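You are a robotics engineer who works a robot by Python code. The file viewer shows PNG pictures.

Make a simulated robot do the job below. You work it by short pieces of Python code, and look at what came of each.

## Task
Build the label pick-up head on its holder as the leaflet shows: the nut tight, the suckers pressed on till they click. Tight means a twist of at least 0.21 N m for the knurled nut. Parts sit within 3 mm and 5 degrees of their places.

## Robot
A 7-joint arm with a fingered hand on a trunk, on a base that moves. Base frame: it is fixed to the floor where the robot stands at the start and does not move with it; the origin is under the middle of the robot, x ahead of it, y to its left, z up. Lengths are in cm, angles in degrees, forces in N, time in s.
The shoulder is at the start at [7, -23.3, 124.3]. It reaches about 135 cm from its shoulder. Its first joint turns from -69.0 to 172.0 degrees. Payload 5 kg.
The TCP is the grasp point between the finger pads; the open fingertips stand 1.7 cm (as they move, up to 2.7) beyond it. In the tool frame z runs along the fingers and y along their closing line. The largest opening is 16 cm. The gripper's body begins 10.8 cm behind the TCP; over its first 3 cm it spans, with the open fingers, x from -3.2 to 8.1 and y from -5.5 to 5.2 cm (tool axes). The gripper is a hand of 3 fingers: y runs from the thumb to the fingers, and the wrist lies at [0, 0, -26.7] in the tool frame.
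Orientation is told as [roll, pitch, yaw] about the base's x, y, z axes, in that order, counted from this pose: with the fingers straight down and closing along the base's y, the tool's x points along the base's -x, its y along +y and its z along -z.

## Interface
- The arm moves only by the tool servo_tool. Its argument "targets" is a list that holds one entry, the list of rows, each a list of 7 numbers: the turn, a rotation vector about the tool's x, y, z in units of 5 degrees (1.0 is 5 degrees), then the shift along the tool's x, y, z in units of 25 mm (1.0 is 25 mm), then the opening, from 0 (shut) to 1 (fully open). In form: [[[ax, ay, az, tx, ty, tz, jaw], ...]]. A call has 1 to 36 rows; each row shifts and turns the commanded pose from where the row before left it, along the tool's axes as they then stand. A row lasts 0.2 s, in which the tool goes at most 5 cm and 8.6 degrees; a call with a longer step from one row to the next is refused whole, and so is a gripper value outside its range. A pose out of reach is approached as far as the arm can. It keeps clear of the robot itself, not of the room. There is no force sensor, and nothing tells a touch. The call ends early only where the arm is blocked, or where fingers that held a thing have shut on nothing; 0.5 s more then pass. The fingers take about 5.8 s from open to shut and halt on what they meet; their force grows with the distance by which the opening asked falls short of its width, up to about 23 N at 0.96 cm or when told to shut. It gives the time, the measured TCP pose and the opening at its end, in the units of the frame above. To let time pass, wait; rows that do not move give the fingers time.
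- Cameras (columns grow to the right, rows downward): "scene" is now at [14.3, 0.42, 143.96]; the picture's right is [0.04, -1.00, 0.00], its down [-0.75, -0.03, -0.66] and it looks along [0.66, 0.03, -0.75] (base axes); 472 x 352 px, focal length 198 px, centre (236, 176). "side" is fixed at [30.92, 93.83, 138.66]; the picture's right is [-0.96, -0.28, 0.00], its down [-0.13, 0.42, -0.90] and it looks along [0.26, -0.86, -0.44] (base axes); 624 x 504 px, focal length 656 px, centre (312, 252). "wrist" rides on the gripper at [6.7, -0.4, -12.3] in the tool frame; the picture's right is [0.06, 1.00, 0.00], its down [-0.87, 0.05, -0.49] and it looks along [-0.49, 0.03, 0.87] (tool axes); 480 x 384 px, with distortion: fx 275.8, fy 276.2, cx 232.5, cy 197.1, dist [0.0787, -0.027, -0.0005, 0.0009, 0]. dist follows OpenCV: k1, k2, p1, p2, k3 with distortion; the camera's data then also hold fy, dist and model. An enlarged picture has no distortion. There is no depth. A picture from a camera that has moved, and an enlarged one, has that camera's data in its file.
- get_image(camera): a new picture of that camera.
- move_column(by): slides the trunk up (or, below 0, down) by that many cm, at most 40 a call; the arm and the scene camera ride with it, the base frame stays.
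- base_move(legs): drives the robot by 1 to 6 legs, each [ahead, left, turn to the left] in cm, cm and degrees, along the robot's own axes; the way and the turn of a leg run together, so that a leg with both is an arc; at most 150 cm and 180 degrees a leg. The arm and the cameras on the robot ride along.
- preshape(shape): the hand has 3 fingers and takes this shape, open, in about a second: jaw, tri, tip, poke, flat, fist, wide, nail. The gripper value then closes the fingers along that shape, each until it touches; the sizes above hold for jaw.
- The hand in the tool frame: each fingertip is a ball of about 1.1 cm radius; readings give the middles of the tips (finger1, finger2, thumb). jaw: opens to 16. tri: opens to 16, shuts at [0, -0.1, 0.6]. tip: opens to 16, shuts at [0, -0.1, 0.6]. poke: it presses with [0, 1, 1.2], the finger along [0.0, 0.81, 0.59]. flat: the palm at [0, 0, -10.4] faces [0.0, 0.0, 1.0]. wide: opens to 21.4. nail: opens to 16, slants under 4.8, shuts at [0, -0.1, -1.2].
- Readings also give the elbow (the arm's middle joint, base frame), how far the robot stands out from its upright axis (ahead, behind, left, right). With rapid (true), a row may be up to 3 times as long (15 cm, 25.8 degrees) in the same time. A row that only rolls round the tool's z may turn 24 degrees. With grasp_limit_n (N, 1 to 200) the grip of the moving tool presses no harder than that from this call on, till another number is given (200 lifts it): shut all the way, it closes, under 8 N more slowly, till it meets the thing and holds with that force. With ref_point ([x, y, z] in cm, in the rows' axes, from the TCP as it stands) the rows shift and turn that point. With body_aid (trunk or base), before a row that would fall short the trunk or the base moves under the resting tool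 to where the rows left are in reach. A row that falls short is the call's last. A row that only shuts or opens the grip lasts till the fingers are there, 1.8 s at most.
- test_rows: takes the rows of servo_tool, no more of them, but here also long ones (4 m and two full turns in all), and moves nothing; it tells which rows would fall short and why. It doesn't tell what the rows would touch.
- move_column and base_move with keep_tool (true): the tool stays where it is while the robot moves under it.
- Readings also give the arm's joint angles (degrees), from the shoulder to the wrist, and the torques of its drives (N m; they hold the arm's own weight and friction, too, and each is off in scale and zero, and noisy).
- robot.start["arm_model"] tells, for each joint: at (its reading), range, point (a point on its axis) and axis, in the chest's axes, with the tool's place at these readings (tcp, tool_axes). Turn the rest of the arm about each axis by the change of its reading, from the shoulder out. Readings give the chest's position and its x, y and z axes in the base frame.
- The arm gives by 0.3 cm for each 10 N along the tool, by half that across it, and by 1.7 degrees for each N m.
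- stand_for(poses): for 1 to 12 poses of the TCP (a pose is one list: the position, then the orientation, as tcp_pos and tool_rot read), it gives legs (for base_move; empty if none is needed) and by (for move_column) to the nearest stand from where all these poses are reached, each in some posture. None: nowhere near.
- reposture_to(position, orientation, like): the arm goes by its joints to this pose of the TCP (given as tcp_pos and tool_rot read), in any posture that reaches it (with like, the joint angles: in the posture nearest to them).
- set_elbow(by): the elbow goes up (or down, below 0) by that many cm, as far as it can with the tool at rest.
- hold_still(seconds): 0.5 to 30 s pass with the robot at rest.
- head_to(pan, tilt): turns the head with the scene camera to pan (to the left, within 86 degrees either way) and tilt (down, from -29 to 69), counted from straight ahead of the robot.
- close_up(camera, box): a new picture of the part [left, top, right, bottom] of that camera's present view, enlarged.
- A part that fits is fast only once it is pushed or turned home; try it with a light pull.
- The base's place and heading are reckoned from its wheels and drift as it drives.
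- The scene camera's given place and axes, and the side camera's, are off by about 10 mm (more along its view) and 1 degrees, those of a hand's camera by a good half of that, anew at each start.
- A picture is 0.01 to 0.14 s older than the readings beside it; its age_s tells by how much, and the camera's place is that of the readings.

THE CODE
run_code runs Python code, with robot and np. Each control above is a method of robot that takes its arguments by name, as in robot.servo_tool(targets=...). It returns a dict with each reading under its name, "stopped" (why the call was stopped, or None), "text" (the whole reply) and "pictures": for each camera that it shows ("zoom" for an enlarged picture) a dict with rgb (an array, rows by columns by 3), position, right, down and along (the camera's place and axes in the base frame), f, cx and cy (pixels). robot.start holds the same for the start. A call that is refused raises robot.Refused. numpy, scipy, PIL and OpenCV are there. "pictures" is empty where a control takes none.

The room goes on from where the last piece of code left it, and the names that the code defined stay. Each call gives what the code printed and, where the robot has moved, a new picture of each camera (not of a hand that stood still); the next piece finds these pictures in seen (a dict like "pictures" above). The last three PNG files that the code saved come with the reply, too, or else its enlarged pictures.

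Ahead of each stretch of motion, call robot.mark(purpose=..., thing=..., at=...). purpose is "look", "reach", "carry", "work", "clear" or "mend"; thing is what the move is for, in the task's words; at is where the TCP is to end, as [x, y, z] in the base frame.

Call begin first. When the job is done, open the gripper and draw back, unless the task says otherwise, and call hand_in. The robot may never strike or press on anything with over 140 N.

Request:
begin()

```text
The code runs in /workdir/runs/start0.
t: 0.0
tcp_pos: [34.36, 41.39, 119.02]
tool_rot: [0.0, 0.1, 0.0]
finger_gap: 15.99
shape: jaw
fingertips: [[1.47, 8.98, 0.68], [-1.5, 8.99, 0.71], [0.03, -9.21, 0.5]]
joint angles: [126.8, -20.8, -77.4, 96.2, -83.7, 33.4, 122.8]
joint torques: [28.84, 17.81, 17.7, -5.58, -0.3, -0.1, 0.07]
elbow: [47.58, -0.12, 155.69]
trunk travel left (down, up): [-63.3, 30.7]
robot x, y, heading: [-0.23, -0.35, -0.0]
stands out: [58.1, 28.0, 51.7, 32.2]
chest position: [0.54, -0.02, 124.23]
chest axes: [[1.0, 0.0, -0.0033], [0.0, 1.0, -0.0005], [0.0033, 0.0005, 1.0]]
head pan, tilt: [2.3, 48.4]
at 0 s; pictures: scene, wrist, side
```

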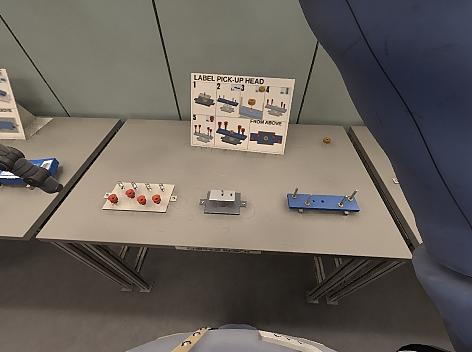

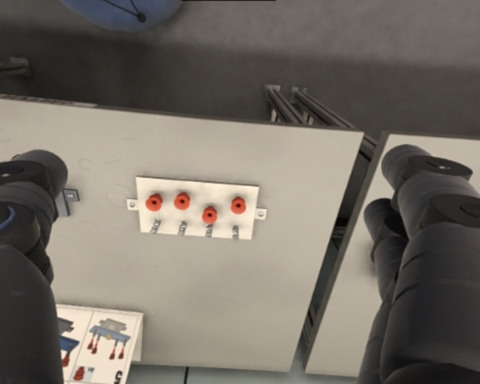

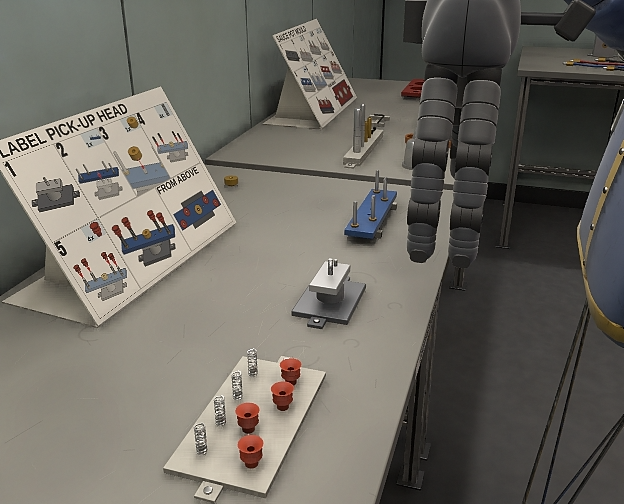

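```python
from PIL import Image
import cv2
def save(p,name):
    Image.fromarray(np.asarray(p['rgb']).astype(np.uint8)).save(name)
def zoom(cam,box,name=None):
    r=robot.close_up(camera=cam,box=box)
    p=r['pictures']['zoom']
    if name: save(p,name)
    return p
p=zoom('scene',[185,66,300,160],'a.png')
print({k:(v if k!='rgb' else v.shape) for k,v in p.items()})
p=zoom('side',[0,80,245,330],'b.png')
print({k:(v if k!='rgb' else v.shape) for k,v in p.items()})
print({k:v for k,v in robot.start.items() if k!='pictures'})
```

```text
{'position': array([ 14.3 ,   0.42, 143.96]), 'right': array([ 3.960e-02, -9.992e-01,  4.000e-04]), 'down': array([-0.7498, -0.03  , -0.661 ]), 'along': array([ 0.6605,  0.0259, -0.7504]), 'f': 743.0, 'cx': 211.7, 'cy': 411.9, 'age_s': 0.034, 'rgb': (352, 472, 3)}
{'position': array([ 30.92,  93.83, 138.66]), 'right': array([-0.9586, -0.2848,  0.    ]), 'down': array([-0.1253,  0.4217, -0.898 ]), 'along': array([ 0.2558, -0.8608, -0.44  ]), 'f': 1322.2, 'cx': 629.0, 'cy': 346.8, 'age_s': 0.024, 'rgb': (504, 624, 3)}
{'stopped': None, 'text': 't: 0.0\ntcp_pos: [34.36, 41.39, 119.02]\ntool_rot: [0.0, 0.1, 0.0]\nfinger_gap: 15.99\nshape: jaw\nfingertips: [[1.47, 8.98, 0.68], [-1.5, 8.99, 0.71], [0.03, -9.21, 0.5]]\njoint angles: [126.8, -20.8, -77.4, 96.2, -83.7, 33.4, 122.8]\njoint torques: [28.84, 17.81, 17.7, -5.58, -0.3, -0.1, 0.07]\nelbow: [47.58, -0.12, 155.69]\ntrunk travel left (down, up): [-63.3, 30.7]\nrobot x, y, heading: [-0.23, -0.35, -0.0]\nstands out: [58.1, 28.0, 51.7, 32.2]\nchest position: [0.54, -0.02, 124.23]\nchest axes: [[1.0, 0.0, -0.0033], [0.0, 1.0, -0.0005], [0.0033, 0.0005, 1.0]]\nhead pan, tilt: [2.3, 48.4]', 't': 0.0, 'tcp_pos': [34.36, 41.39, 119.02], 'tool_rot': [0.0, 0.1, 0.0], 'finger_gap': 15.99, 'shape': 'jaw',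 'fingertips': [[1.47, 8.98, 0.68], [-1.5, 8.99, 0.71], [0.03, -9.21, 0.5]], 'joint angles': [126.8, -20.8, -77.4, 96.2, -83.7, 33.4, 122.8], 'joint torques': [28.84, 17.81, 17.7, -5.58, -0.3, -0.1, 0.07], 'elbow': [47.58, -0.12, 155.69], 'trunk travel left (down, up)': [-63.3, 30.7], 'robot x, y, heading': [-0.23, -0.35, -0.0], 'stands out': [58.1, 28.0, 51.7, 32.2], 'chest position': [0.54, -0.02, 124.23], 'chest axes': [[1.0, 0.0, -0.0033], [0.0, 1.0, -0.0005], [0.0033, 0.0005, 1.0]], 'head pan, tilt': [2.3, 48.4], 'arm_model': {'at': [126.76, -20.83, -77.39, 96.17, -83.69, 33.44, 122.76], 'range': [[-66.0, 170.0], [-23.0, 147.0], [-147.0, 147.0], [2.0, 144.0], [-84.0, 84.0], [-115.0, 115.0], [-172.0, 172.0]], 'point': [[6.6, -14.59, 0.07], [6.6, -23.38, 0.06], [19.18, -17.4, 9.53], [47.0, 0.01, 31.5], [29.0, 38.56, 29.61], [33.41, 41.37, 21.77], [33.44, 41.37, 16.27]], 'axis': [[0.0, -1.0, -0.0005], [0.6011, 0.0004, -0.7992], [0.7469, 0.3553, 0.562], [-0.5246, -0.2044, 0.8264], [0.6987, 0.4512, 0.5551], [-0.5411, 0.841, -0.0025], [0.0055, 0.0005, -1.0]], 'slides': [False, False, False, False, False, False, False], 'tcp': [33.56, 41.38, -4.9], 'tool_axes': [[-1.0, 0.0, -0.0055], [0.0, 1.0, 0.0005], [0.0055, 0.0005, -1.0]]}}
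at 0 s; pictures: a.png, b.png
```

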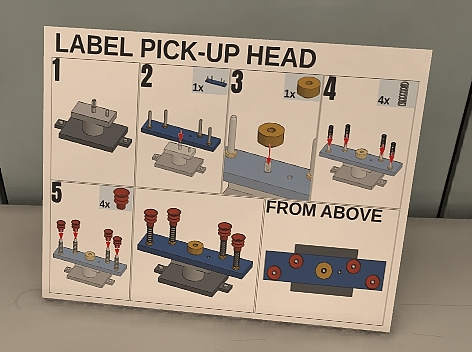

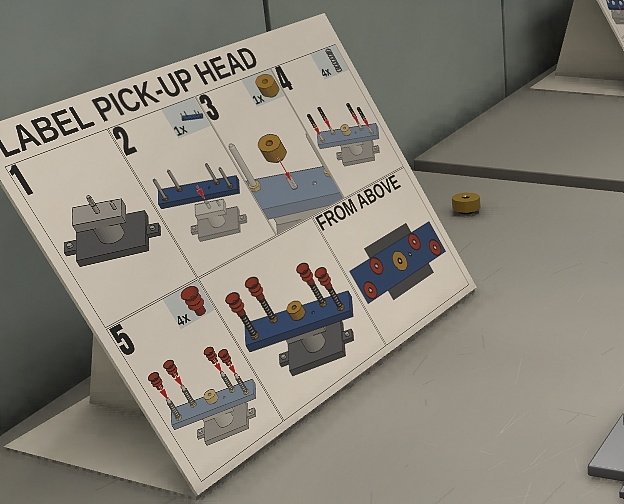

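```python
def up(p,s=2): return cv2.resize(np.asarray(p['rgb']).astype(np.uint8),None,fx=s,fy=s,interpolation=cv2.INTER_CUBIC)
def sv(a,n): Image.fromarray(a).save(n)
sv(up(zoom('scene',[188,78,244,120])),'a.png')
sv(up(zoom('scene',[238,78,296,122])),'b.png')
sv(up(zoom('scene',[214,112,288,160])),'c.png')
```

```text
at 0 s; pictures: a.png, b.png, c.png
```

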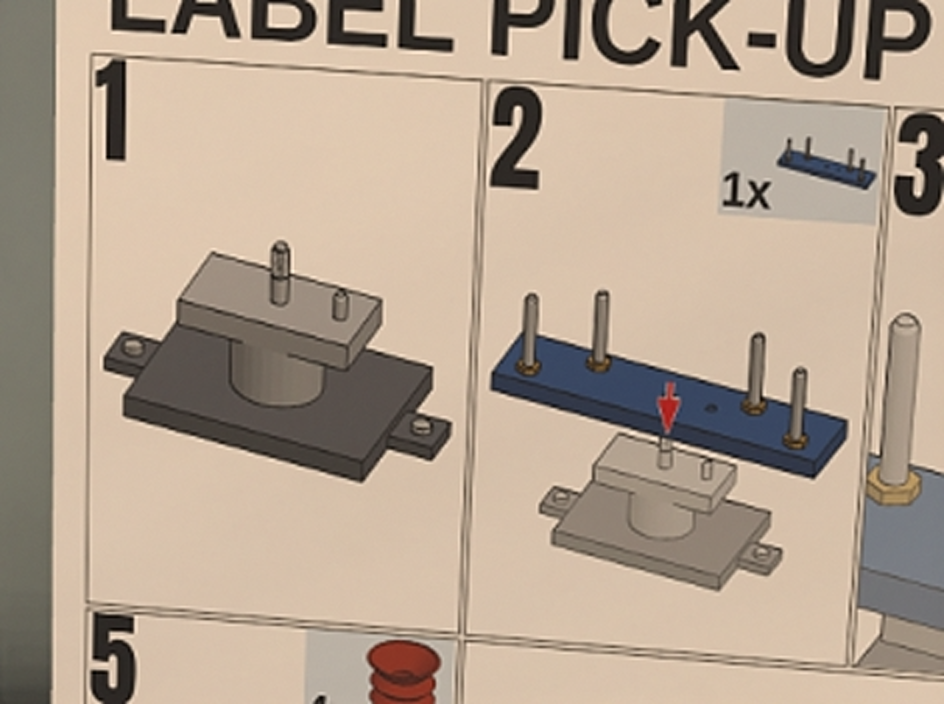

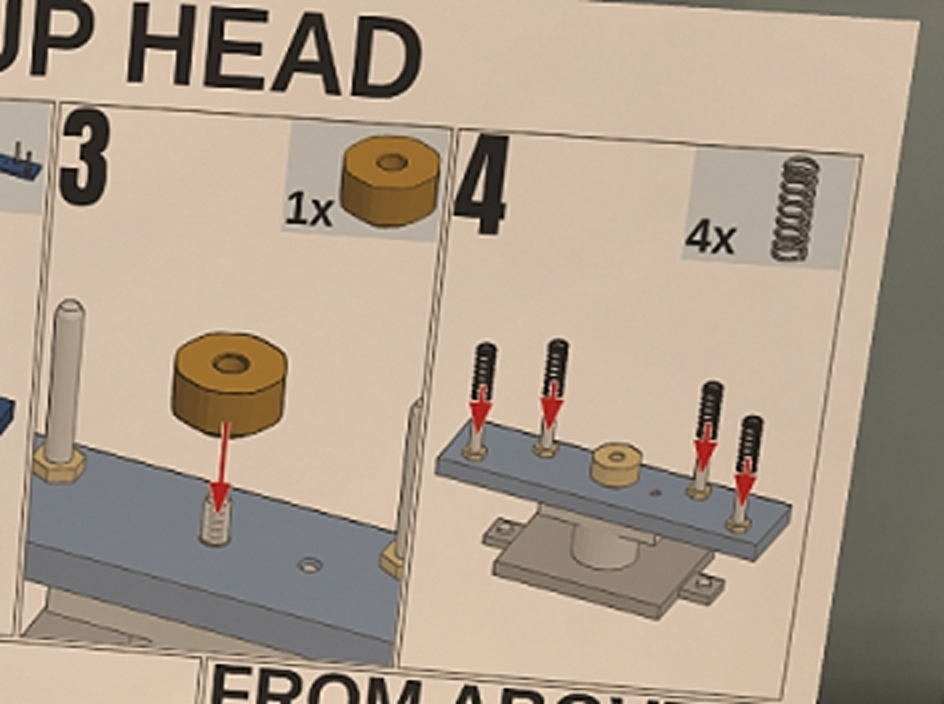

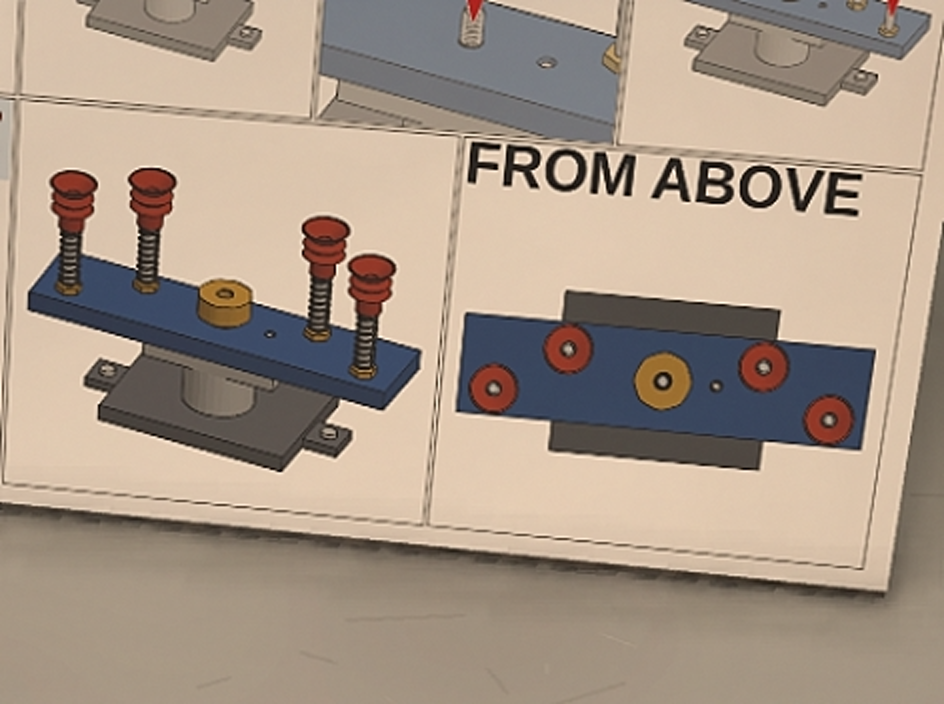

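```python
S1=zoom('scene',[98,168,182,228]);sv(up(S1),'a.png')
S2=zoom('scene',[190,178,254,226]);sv(up(S2),'b.png')
S3=zoom('scene',[282,170,366,232]);sv(up(S3),'c.png')
```

```text
at 0 s; pictures: a.png, b.png, c.png
```

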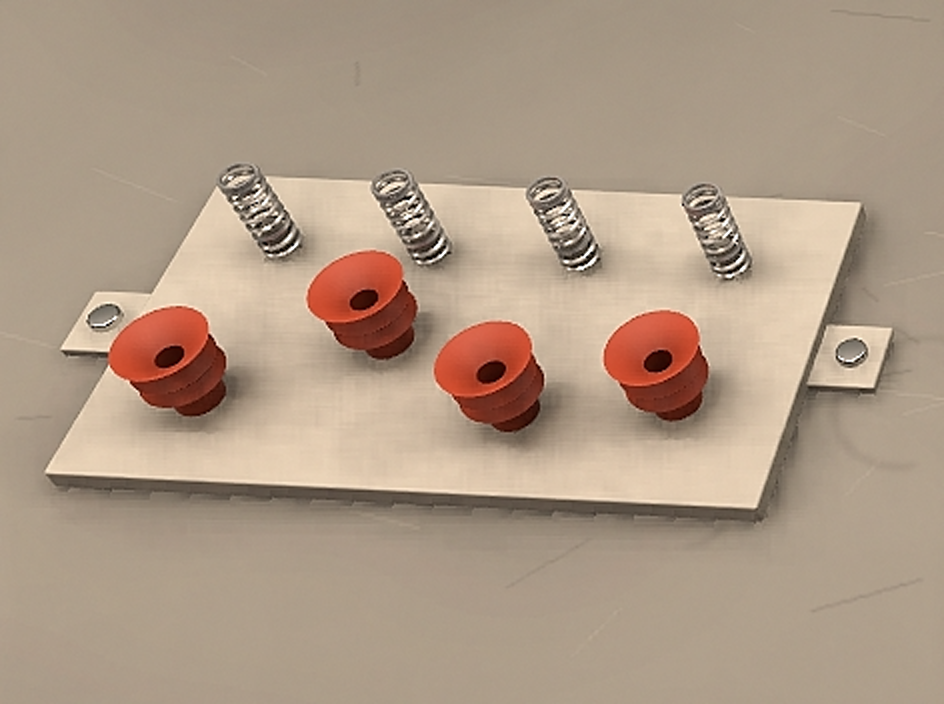

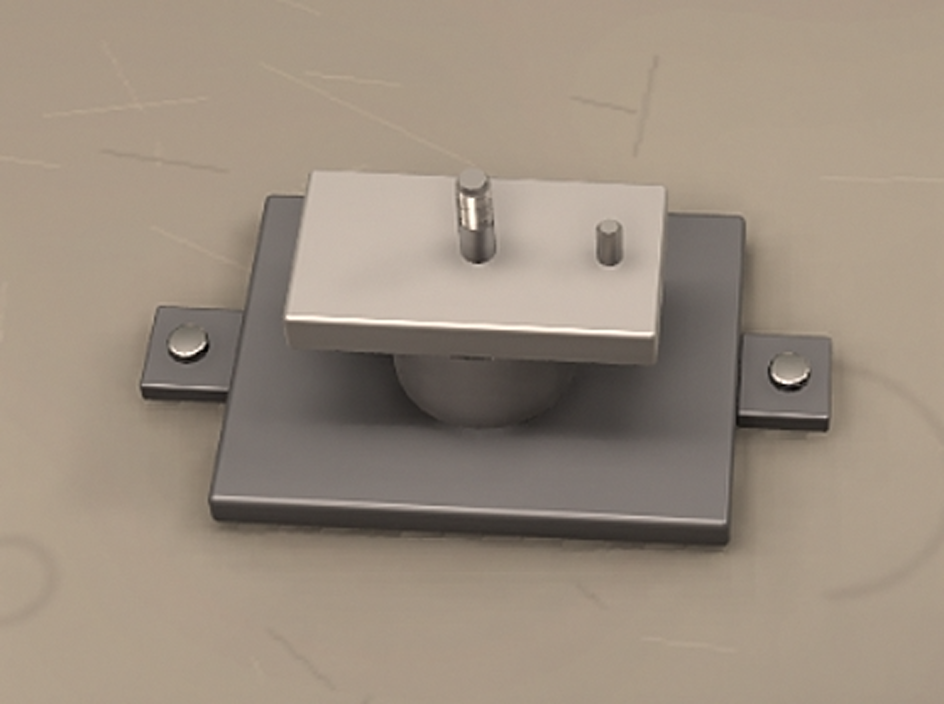

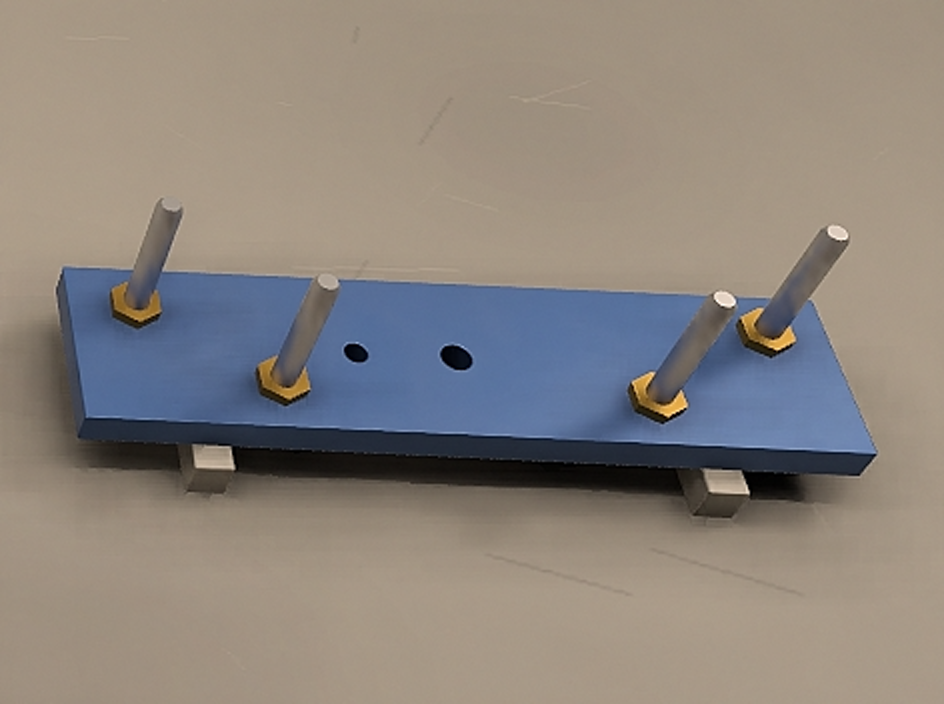

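```python
D1=zoom('side',[160,340,340,500]);sv(up(D1),'a.png')
D2=zoom('side',[280,248,384,332]);sv(up(D2),'b.png')
D3=zoom('side',[320,164,424,248]);sv(up(D3),'c.png')
```

```text
at 0 s; pictures: a.png, b.png, c.png
```

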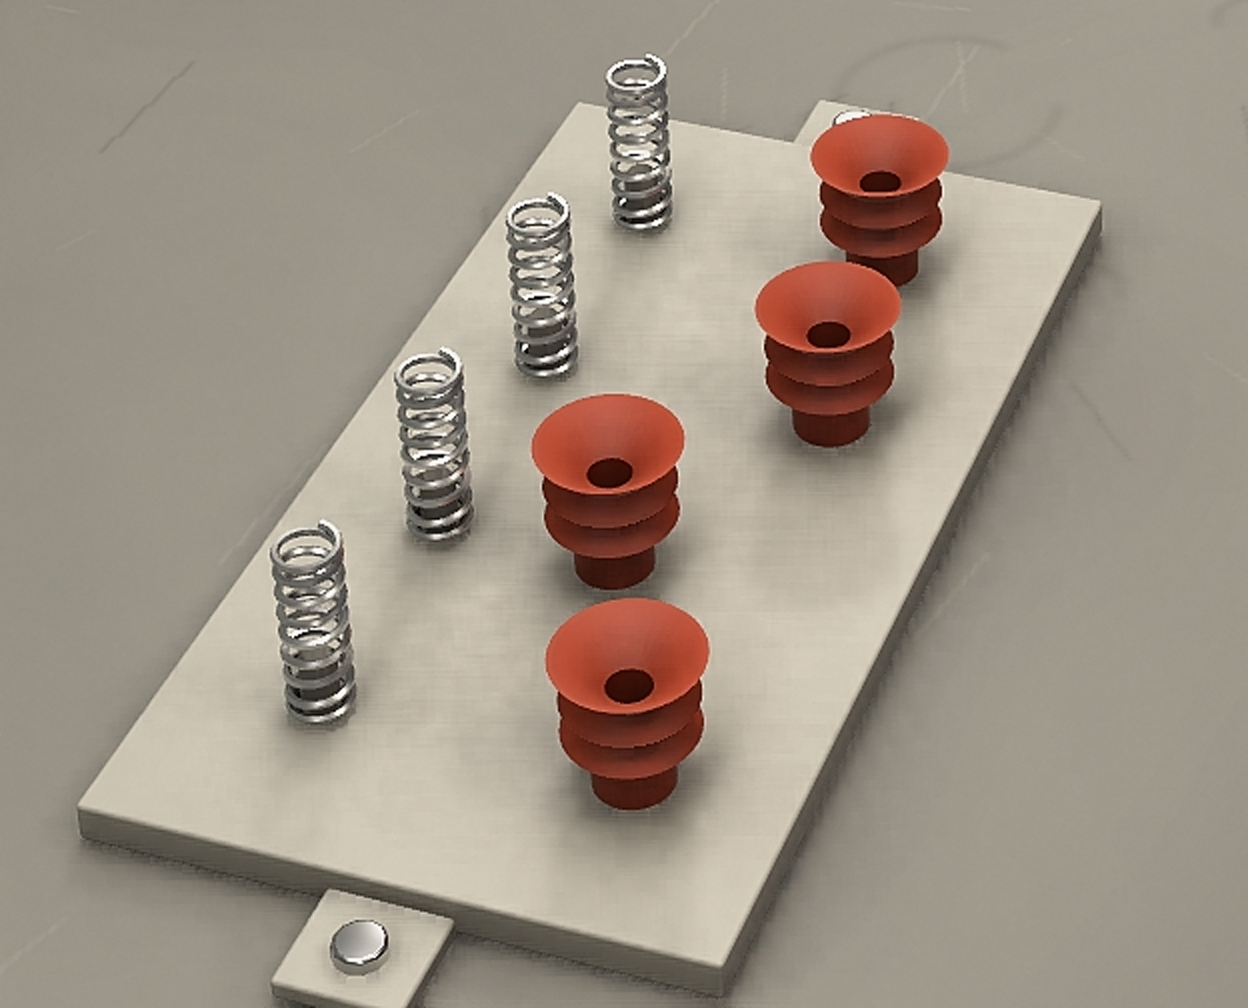

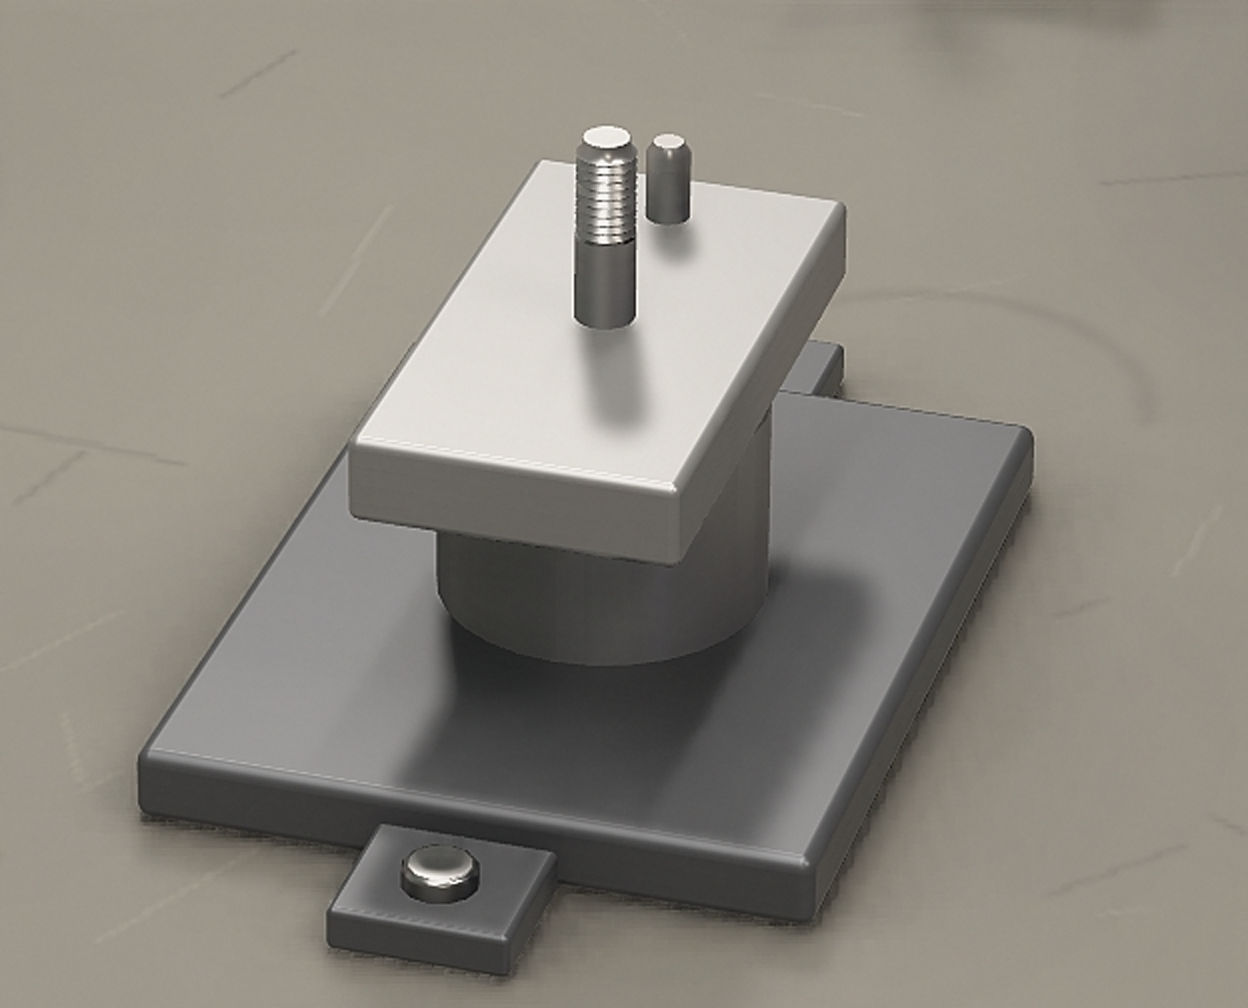

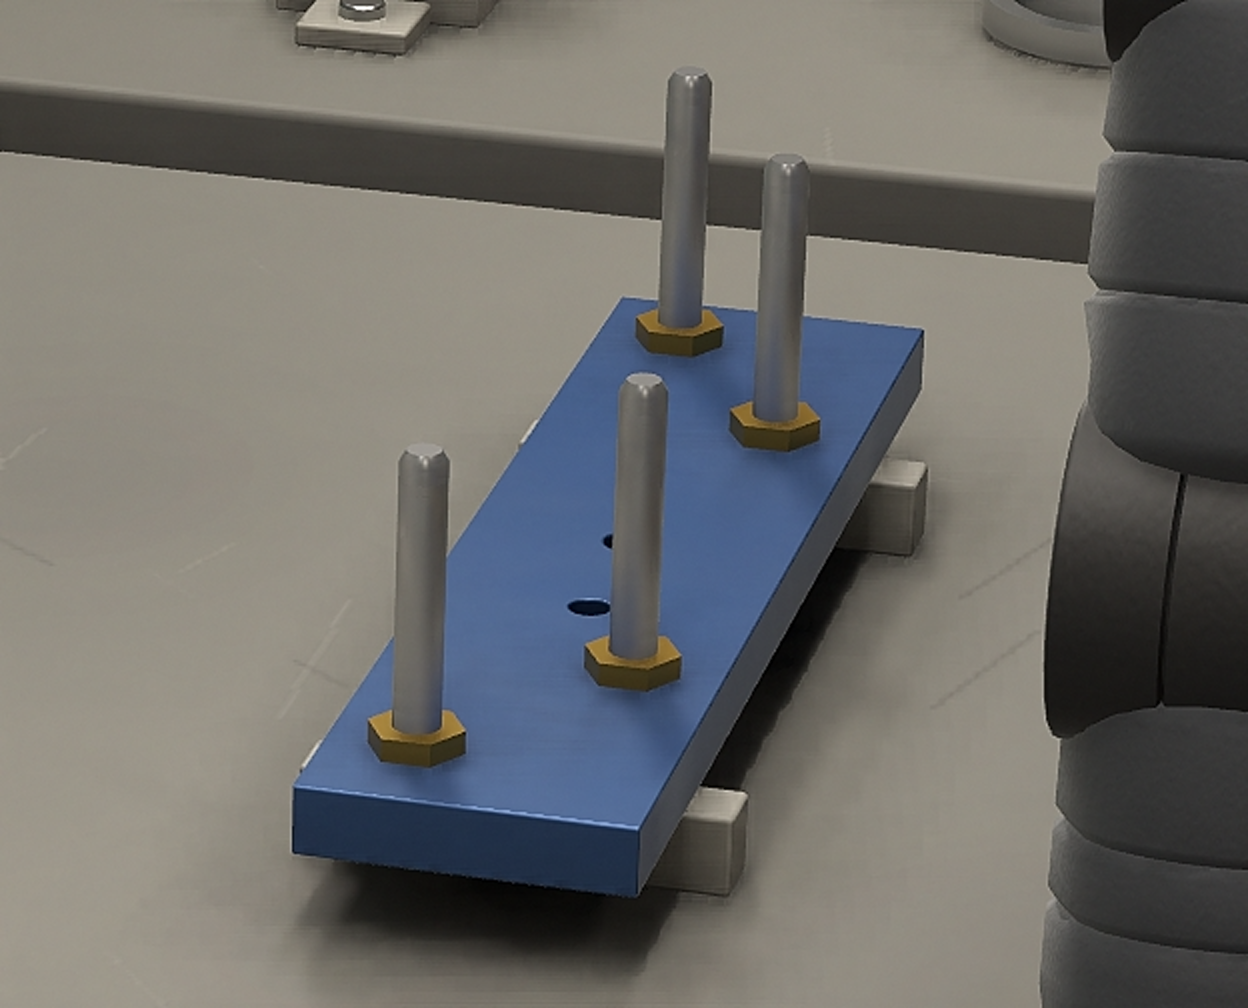

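```python
S4=zoom('scene',[306,125,348,157]);sv(up(S4),'a.png')
D4=zoom('side',[200,156,262,206]);sv(up(D4),'b.png')
W1=zoom('wrist',[120,150,275,270]);sv(up(W1),'c.png')
for p in (S1,S2,S3,S4,D1,D2,D3,D4,W1): print({k:(v if k!='rgb' else v.shape) for k,v in p.items()})
print({k:(v if k!='rgb' else v.shape) for k,v in robot.start['pictures']['wrist'].items()})
```

```text
{'position': array([ 14.3 ,   0.42, 143.96]), 'right': array([ 3.960e-02, -9.992e-01,  4.000e-04]), 'down': array([-0.7498, -0.03  , -0.661 ]), 'along': array([ 0.6605,  0.0259, -0.7504]), 'f': 1114.9, 'cx': 775.4, 'cy': 52.4, 'age_s': 0.034, 'rgb': (352, 472, 3)}
{'position': array([ 14.3 ,   0.42, 143.96]), 'right': array([ 3.960e-02, -9.992e-01,  4.000e-04]), 'down': array([-0.7498, -0.03  , -0.661 ]), 'along': array([ 0.6605,  0.0259, -0.7504]), 'f': 1455.0, 'cx': 338.7, 'cy': -14.7, 'age_s': 0.034, 'rgb': (352, 472, 3)}
{'position': array([ 14.3 ,   0.42, 143.96]), 'right': array([ 3.960e-02, -9.992e-01,  4.000e-04]), 'down': array([-0.7498, -0.03  , -0.661 ]), 'along': array([ 0.6605,  0.0259, -0.7504]), 'f': 1114.9, 'cx': -258.5, 'cy': 35.5, 'age_s': 0.034, 'rgb': (352, 472, 3)}
{'position': array([ 14.3 ,   0.42, 143.96]), 'right': array([ 3.960e-02, -9.992e-01,  4.000e-04]), 'down': array([-0.7498, -0.03  , -0.661 ]), 'along': array([ 0.6605,  0.0259, -0.7504]), 'f': 2182.5, 'cx': -765.0, 'cy': 561.0, 'age_s': 0.034, 'rgb': (352, 472, 3)}
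{'position': array([ 30.92,  93.83, 138.66]), 'right': array([-0.9586, -0.2848,  0.    ]), 'down': array([-0.1253,  0.4217, -0.898 ]), 'along': array([ 0.2558, -0.8608, -0.44  ]), 'f': 2065.9, 'cx': 507.3, 'cy': -277.2, 'age_s': 0.024, 'rgb': (504, 624, 3)}
{'position': array([ 30.92,  93.83, 138.66]), 'right': array([-0.9586, -0.2848,  0.    ]), 'down': array([-0.1253,  0.4217, -0.898 ]), 'along': array([ 0.2558, -0.8608, -0.44  ]), 'f': 3935.0, 'cx': 192.0, 'cy': 24.0, 'age_s': 0.024, 'rgb': (504, 624, 3)}
{'position': array([ 30.92,  93.83, 138.66]), 'right': array([-0.9586, -0.2848,  0.    ]), 'down': array([-0.1253,  0.4217, -0.898 ]), 'along': array([ 0.2558, -0.8608, -0.44  ]), 'f': 3935.0, 'cx': -48.0, 'cy': 528.0, 'age_s': 0.024, 'rgb': (504, 624, 3)}
{'position': array([ 30.92,  93.83, 138.66]), 'right': array([-0.9586, -0.2848,  0.    ]), 'down': array([-0.1253,  0.4217, -0.898 ]), 'along': array([ 0.2558, -0.8608, -0.44  ]), 'f': 6600.6, 'cx': 1127.2, 'cy': 966.6, 'age_s': 0.024, 'rgb': (504, 624, 3)}
{'position': array([ 27.65,  41.15, 131.29]), 'right': array([-0.0618,  0.9981,  0.0016]), 'down': array([0.87  , 0.0531, 0.4902]), 'along': array([ 0.4891,  0.0317, -0.8716]), 'f': 861.0, 'cx': 347.4, 'cy': 152.1, 'age_s': 0.048, 'rgb': (384, 480, 3)}
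{'position': array([ 27.65,  41.15, 131.29]), 'right': array([-0.0618,  0.9981,  0.0016]), 'down': array([0.87  , 0.0531, 0.4902]), 'along': array([ 0.4891,  0.0317, -0.8716]), 'f': 275.8, 'cx': 232.5, 'cy': 197.1, 'fy': 276.2, 'dist': array([ 0.0787, -0.027 , -0.0005,  0.0009,  0.    ]), 'model': 'radial', 'age_s': 0.048, 'rgb': (384, 480, 3)}
at 0 s; pictures: a.png, b.png, c.png
```

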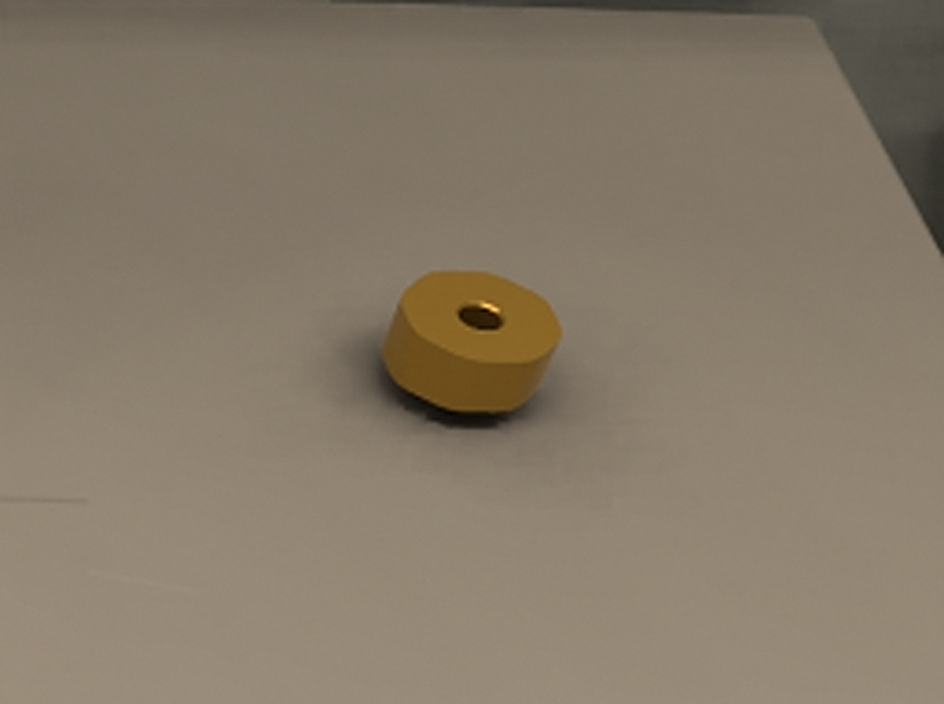

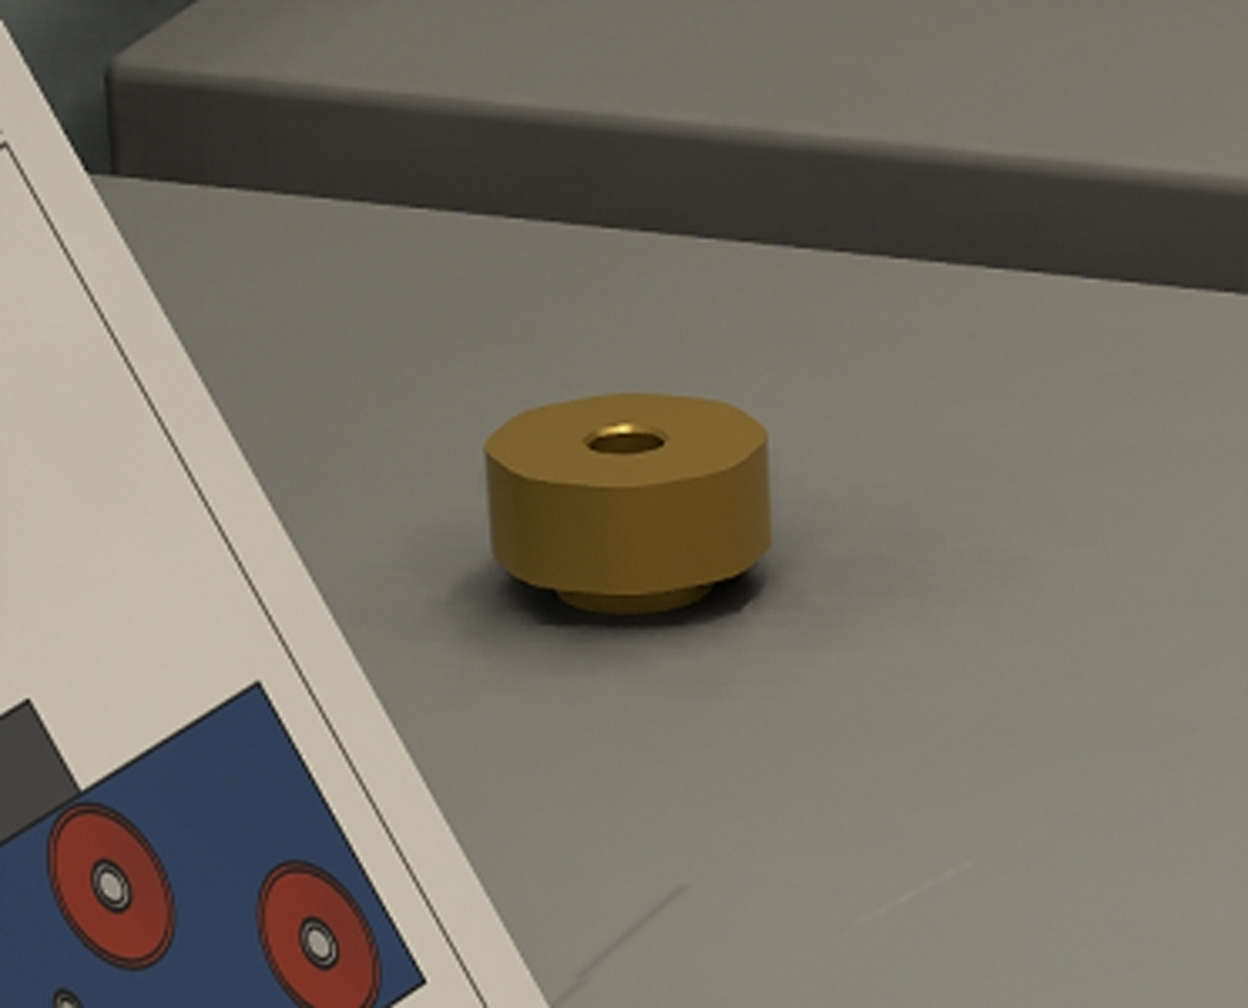

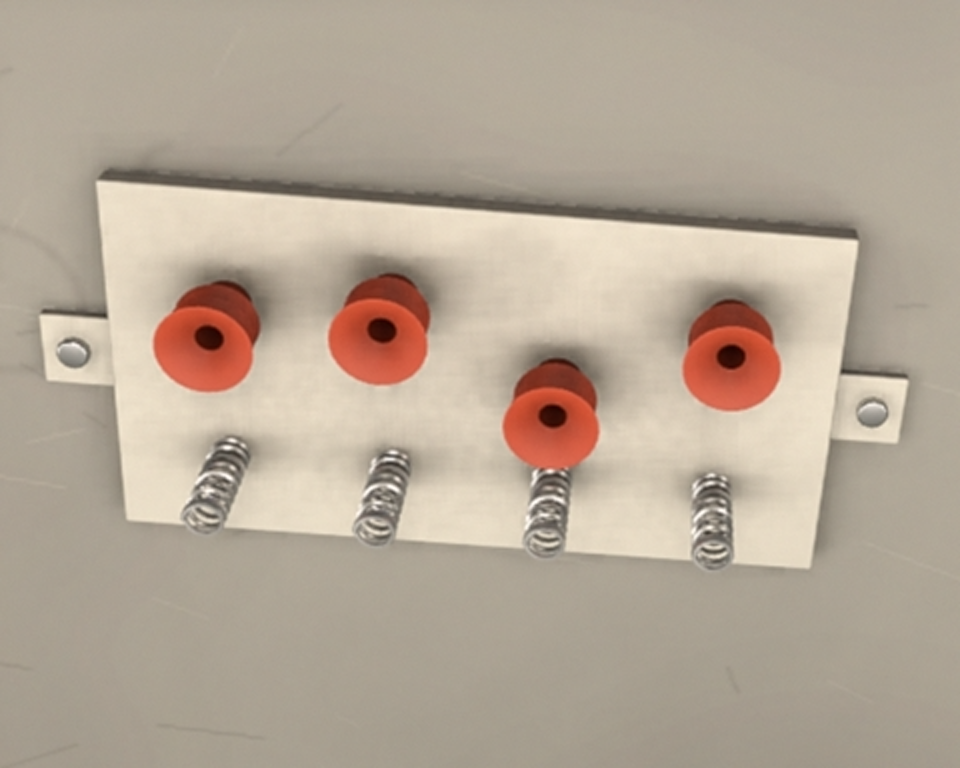

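```python
from scipy.spatial.transform import Rotation as Rot
from scipy.optimize import least_squares
np.set_printoptions(precision=3,suppress=True,linewidth=160)
def camR(p):
    M=np.array([p['right'],p['down'],p['along']],float).T
    U,_,Vt=np.linalg.svd(M); return U@Vt
OBS=[]
def add(cam,p,d,s=2,sig=1.0):
    meta={k:v for k,v in p.items() if k!='rgb'}; meta['R']=camR(p)
    for k,(u,v) in d.items(): OBS.append((cam,meta,k,u/s,v/s,sig))
add('scene',S1,dict(tNL=(46,472),tNR=(757,507),tFR=(862,203),tbL=(104,315),tbR=(851,350),K1=(158,344),K2=(355,286),K3=(483,359),K4=(651,348),P1=(239,179),P2=(392,185),P3=(547,192),P4=(702,198)))
add('side',D1,dict(tFL=(79,805),tNL=(724,966),tNR=(1101,202),tFR=(579,102),tbL=(359,941),K1=(628,651),K2=(608,443),K3=(828,306),K4=(880,155),P1=(307,545),P2=(429,370),P3=(538,213),P4=(636,73)))
add('wrist',W1,dict(tNR=(97,181),tNL=(858,240),tFL=(811,568),tFR=(127,519),tbR=(71,353),tbL=(873,413),K4=(204,349),K3=(378,342),K2=(551,428),K1=(732,368),P4=(203,516),P3=(373,528),P2=(543,540),P1=(712,553)))
add('scene',S2,dict(hFL=(311,172),hFR=(666,186),hNR=(657,334),hNL=(285,318),bNL=(210,497),bNR=(730,521),bFL=(267,196),stud=(473,180),pin=(609,226),hbL=(187,340)))
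add('side',D2,dict(hFL=(351,439),hNL=(679,488),hNR=(846,203),hFR=(540,159),bFL=(140,752),bNL=(812,862),bNR=(1033,428),stud=(606,137),pin=(669,141),hbL=(440,866)),sig=1.5)
add('scene',S3,dict(pFL=(63,267),pNL=(85,417),pNR=(877,454),pFR=(812,301),A0=(170,205),B0=(328,281),C0=(724,299),D0=(837,233),hs0=(356,352),hb0=(456,357)))
add('side',D3,dict(pFL=(294,786),pNL=(639,828),pNR=(924,329),pFR=(622,297),A0=(424,450),B0=(644,379),C0=(786,159),D0=(690,72),hs0=(589,606)))
add('scene',S4,dict(nut0=(481,316)));add('side',D4,dict(nut0=(625,438)))
LEVEL=[['tNL','tNR','tFR','tFL'],['K1','K2','K3','K4'],['P1','P2','P3','P4'],['hFL','hFR','hNR','hNL'],['bNL','bNR','bFL'],['pFL','pNL','pNR','pFR','hs0','hb0'],['A0','B0','C0','D0'],['tbL','tbR']]
CAL={c:np.zeros(6) for c in ('scene','side','wrist')}
def pose(cam,p,cal=None):
    c=(cal or CAL)[cam]; R=p['R'] if 'R' in p else camR(p)
    return np.array(p['position'])+R@c[:3], R@Rot.from_rotvec(np.radians(c[3:6])).as_matrix()
def proj(cam,p,X,cal=None):
    o,R=pose(cam,p,cal); q=(np.asarray(X,float)-o)@R
    return np.stack([p['cx']+p['f']*q[...,0]/q[...,2],p['cy']+p['f']*q[...,1]/q[...,2]],-1)
def ray(cam,p,u,v):
    o,R=pose(cam,p); d=R@np.array([(u-p['cx'])/p['f'],(v-p['cy'])/p['f'],1]); return o,d/np.linalg.norm(d)
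def onz(cam,p,u,v,z,s=2):
    o,d=ray(cam,p,u/s,v/s); return o+d*(z-o[2])/d[2]
def tri(rs):
    A=np.zeros((3,3));b=np.zeros(3)
    for o,d in rs:
        M=np.eye(3)-np.outer(d,d);A+=M;b+=M@o
    X=np.linalg.solve(A,b); return X,[np.linalg.norm(np.cross(X-o,d)) for o,d in rs]
PT={}
def BA(verbose=True):
    names=sorted({o[2] for o in OBS})
    for n in names:
        if n not in PT:
            rs=[ray(o[0],o[1],o[3],o[4]) for o in OBS if o[2]==n]
            PT[n]=tri(rs)[0] if len(rs)>1 else rs[0][0]+rs[0][1]*(92-rs[0][0][2])/rs[0][1][2]
    cams=list(CAL)
    x0=np.concatenate([CAL[c] for c in cams]+[PT[n] for n in names])
    pri={'scene':[.7,.7,1.2,.7,.7,.7],'side':[.7,.7,1.2,.7,.7,.7],'wrist':[.4,.4,.6,.4,.4,.4]}
    def un(x):
        return {c:x[6*i:6*i+6] for i,c in enumerate(cams)},{n:x[18+3*i:21+3*i] for i,n in enumerate(names)}
    def f(x):
        cal,pt=un(x);r=[]
        for cam,p,k,u,v,s in OBS: r+=list((proj(cam,p,pt[k],cal)-[u,v])/s)
        for c in cams: r+=list(cal[c]/pri[c])
        for L in LEVEL:
            z=np.array([pt[n][2] for n in L if n in pt]); r+=list((z-z.mean())/0.03)
        return np.array(r)
    s=least_squares(f,x0); cal,pt=un(s.x); CAL.update(cal);PT.update(pt)
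    if verbose:
        print('cost',s.cost,len(s.fun));print(CAL)
        for i,o in enumerate(OBS):
            if np.abs(s.fun[2*i:2*i+2]).max()>1.5: print('  res',o[0],o[2],s.fun[2*i:2*i+2])
BA()
for n in PT: print(n,PT[n])
```

```text
cost 11.42751013935013 211
{'scene': array([-0.024, -0.288, -0.545,  0.81 ,  0.413,  0.114]), 'side': array([-0.013,  0.197,  0.353,  0.401,  0.054,  0.075]), 'wrist': array([-0.001, -0.048,  0.024,  0.369, -0.321, -0.329])}
A0 [ 55.73  -18.513  93.674]
B0 [ 53.076 -22.524  93.677]
C0 [ 52.875 -33.604  93.676]
D0 [ 55.37  -37.691  93.68 ]
K1 [52.648 43.549 89.607]
K2 [55.01  38.519 89.586]
K3 [52.464 33.61  89.586]
K4 [53.036 28.701 89.586]
P1 [58.602 43.385 90.336]
P2 [58.502 38.412 90.339]
P3 [58.41  33.422 90.34 ]
P4 [58.316 28.46  90.342]
bFL [58.411 11.902 86.951]
bNL [49.627 12.08  86.959]
bNR [49.419  0.172 86.945]
hFL [56.117 10.176 90.918]
hFR [55.964  1.862 90.918]
hNL [51.868 10.254 90.928]
hNR [51.733  1.92  90.914]
hb0 [ 54.231 -28.088  88.592]
hbL [54.059 13.281 86.841]
hs0 [ 54.318 -25.096  88.596]
nut0 [ 90.069 -39.786  87.856]
pFL [ 57.233 -16.599  88.587]
pFR [ 56.805 -39.738  88.591]
pNL [ 51.695 -16.488  88.593]
pNR [ 51.238 -39.614  88.593]
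pin [53.874  3.074 92.06 ]
stud [53.941  6.08  93.53 ]
tFL [61.581 46.787 86.765]
tFR [61.199 24.919 86.755]
tNL [49.765 47.034 86.756]
tNR [49.374 25.213 86.751]
tbL [55.735 48.145 86.658]
tbR [55.238 23.812 86.662]
at 0 s; pictures: none, as the robot has not moved
```

```python
def width(cam,p,X,du,s=2):
    o,R=pose(cam,p); return du/s*((X-o)@R[:,2])/p['f']
def zat(cam,p,u,v,xy,s=2):
    o,d=ray(cam,p,u/s,v/s); t=(np.array(xy)[:2]-o[:2])@d[:2]/(d[:2]@d[:2]); return (o+t*d)
print('stud d',width('side',D2,PT['stud'],62),'top',width('side',D2,PT['stud'],46),'pin d',width('side',D2,PT['pin'],45),width('side',D2,PT['pin'],30))
print('post d',width('side',D3,PT['A0'],50),width('side',D3,PT['A0'],36),'small hole',width('side',D3,PT['hs0'],44),'big',width('scene',S3,PT['hb0'],31),'small',width('scene',S3,PT['hs0'],24))
print('plate bottom',zat('side',D3,637,895,PT['pNL']),'tray bottom',zat('side',D1,724,997,PT['tNL']),'base bottom',zat('side',D2,812,922,PT['bNL']))
print('nut d',width('side',D4,PT['nut0'],283),width('side',D4,PT['nut0'],80),width('side',D4,PT['nut0'],155),zat('side',D4,630,545,PT['nut0']),zat('side',D4,632,588,PT['nut0']))
print('spring d',width('side',D1,PT['P1'],72),width('side',D1,PT['P1'],52),'sucker',[width('side',D1,PT['K1'],w) for w in (164,145,87,50)])
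R0=np.diag([-1.,1,-1])
def RR(yaw,pitch=0,roll=0): return Rot.from_euler('xyz',[roll,pitch,yaw],degrees=True).as_matrix()@R0
def rpy(R): return Rot.from_matrix(R@R0).as_euler('xyz',degrees=True)
LAST=robot.start
def meas(r=None):
    r=r or LAST; a=r['tool_rot']; return np.array(r['tcp_pos'],float),RR(a[2],a[1],a[0])
def rows_from(poses,start):
    p,R=start; out=[]
    for (q,Q,g) in poses:
        out.append(list(np.degrees(Rot.from_matrix(R.T@Q).as_rotvec())/5)+list(R.T@(np.array(q)-p)/2.5)+[float(g)]); p,R=np.array(q,float),Q
    return out
def test(poses):
    r=robot.test_rows(targets=[rows_from([(p,RR(*np.atleast_1d(y)),1) for p,y in poses],meas())]); print(r['text'])
test([([50,0,110],45),([54.2,-28,100],90),([54.2,-28,88.7],90),([54.2,-28,100],90),([54,-10,100],0),([54,6,100],-90),([54,6,92],-90)])
test([([50,0,110],-45),([54.2,-28,100],-90),([54.2,-28,88.7],-90),([54.2,-28,100],-90),([54,-10,100],0),([54,6,100],90),([54,6,92],90)])
for y in (-90,0,90,180):
    print(y,robot.stand_for(poses=[[58.6,43.4,90,0,0,y],[90,-39.8,88,0,0,y],[54,6,93,0,0,y],[54,-28,88.7,0,0,y],[53,43.4,102,0,0,y]])['text'])
sv(up(zoom('side',[360,0,560,280])),'a.png')
```

```text
stud d 0.7950871714180483 top 0.5899033852456487 pin d 0.595479069138159 0.396986046092106
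post d 0.7787103419836994 0.5606714462282636 small hole 0.7273563730890495 big 0.9429709550657794 small 0.7312600062721129
plate bottom [ 51.689 -16.489  87.461] tray bottom [49.774 47.038 86.059] base bottom [49.594 12.073 86.092]
nut d 3.263954332650075 0.9226726028692793 1.7876781680592284 [ 90.079 -39.782  86.55 ] [ 90.084 -39.78   86.024]
spring d 1.2419404998130872 0.8969570276427853 sucker [np.float64(2.775352216442807), np.float64(2.4538175084402867), np.float64(1.4722905050641721), np.float64(0.8461439684276851)]
would fall short: row 6, 7 (row 6: joint 5, 7 at its end (1 is at the shoulder); short by 4.0 cm and 23.0 degrees; another posture of the arm reaches the last pose; with body_aid the robot looks for a place from which the rows are in reach)
fingertips at the last pose, as now bent (base frame): [[62.9, 7.5, 91.4], [62.9, 4.5, 91.4], [44.7, 6.0, 91.6]]
every row is in reach
fingertips at the last pose, as now bent (base frame): [[44.9, 4.6, 91.4], [44.9, 7.6, 91.4], [63.1, 6.1, 91.6]]
-90 legs: []
by: 10.0
0 legs: []
by: 0.0
90 legs: []
by: 0.0
180 legs: []
by: 0.0
at 0 s; pictures: scene, wrist, side, a.png
```

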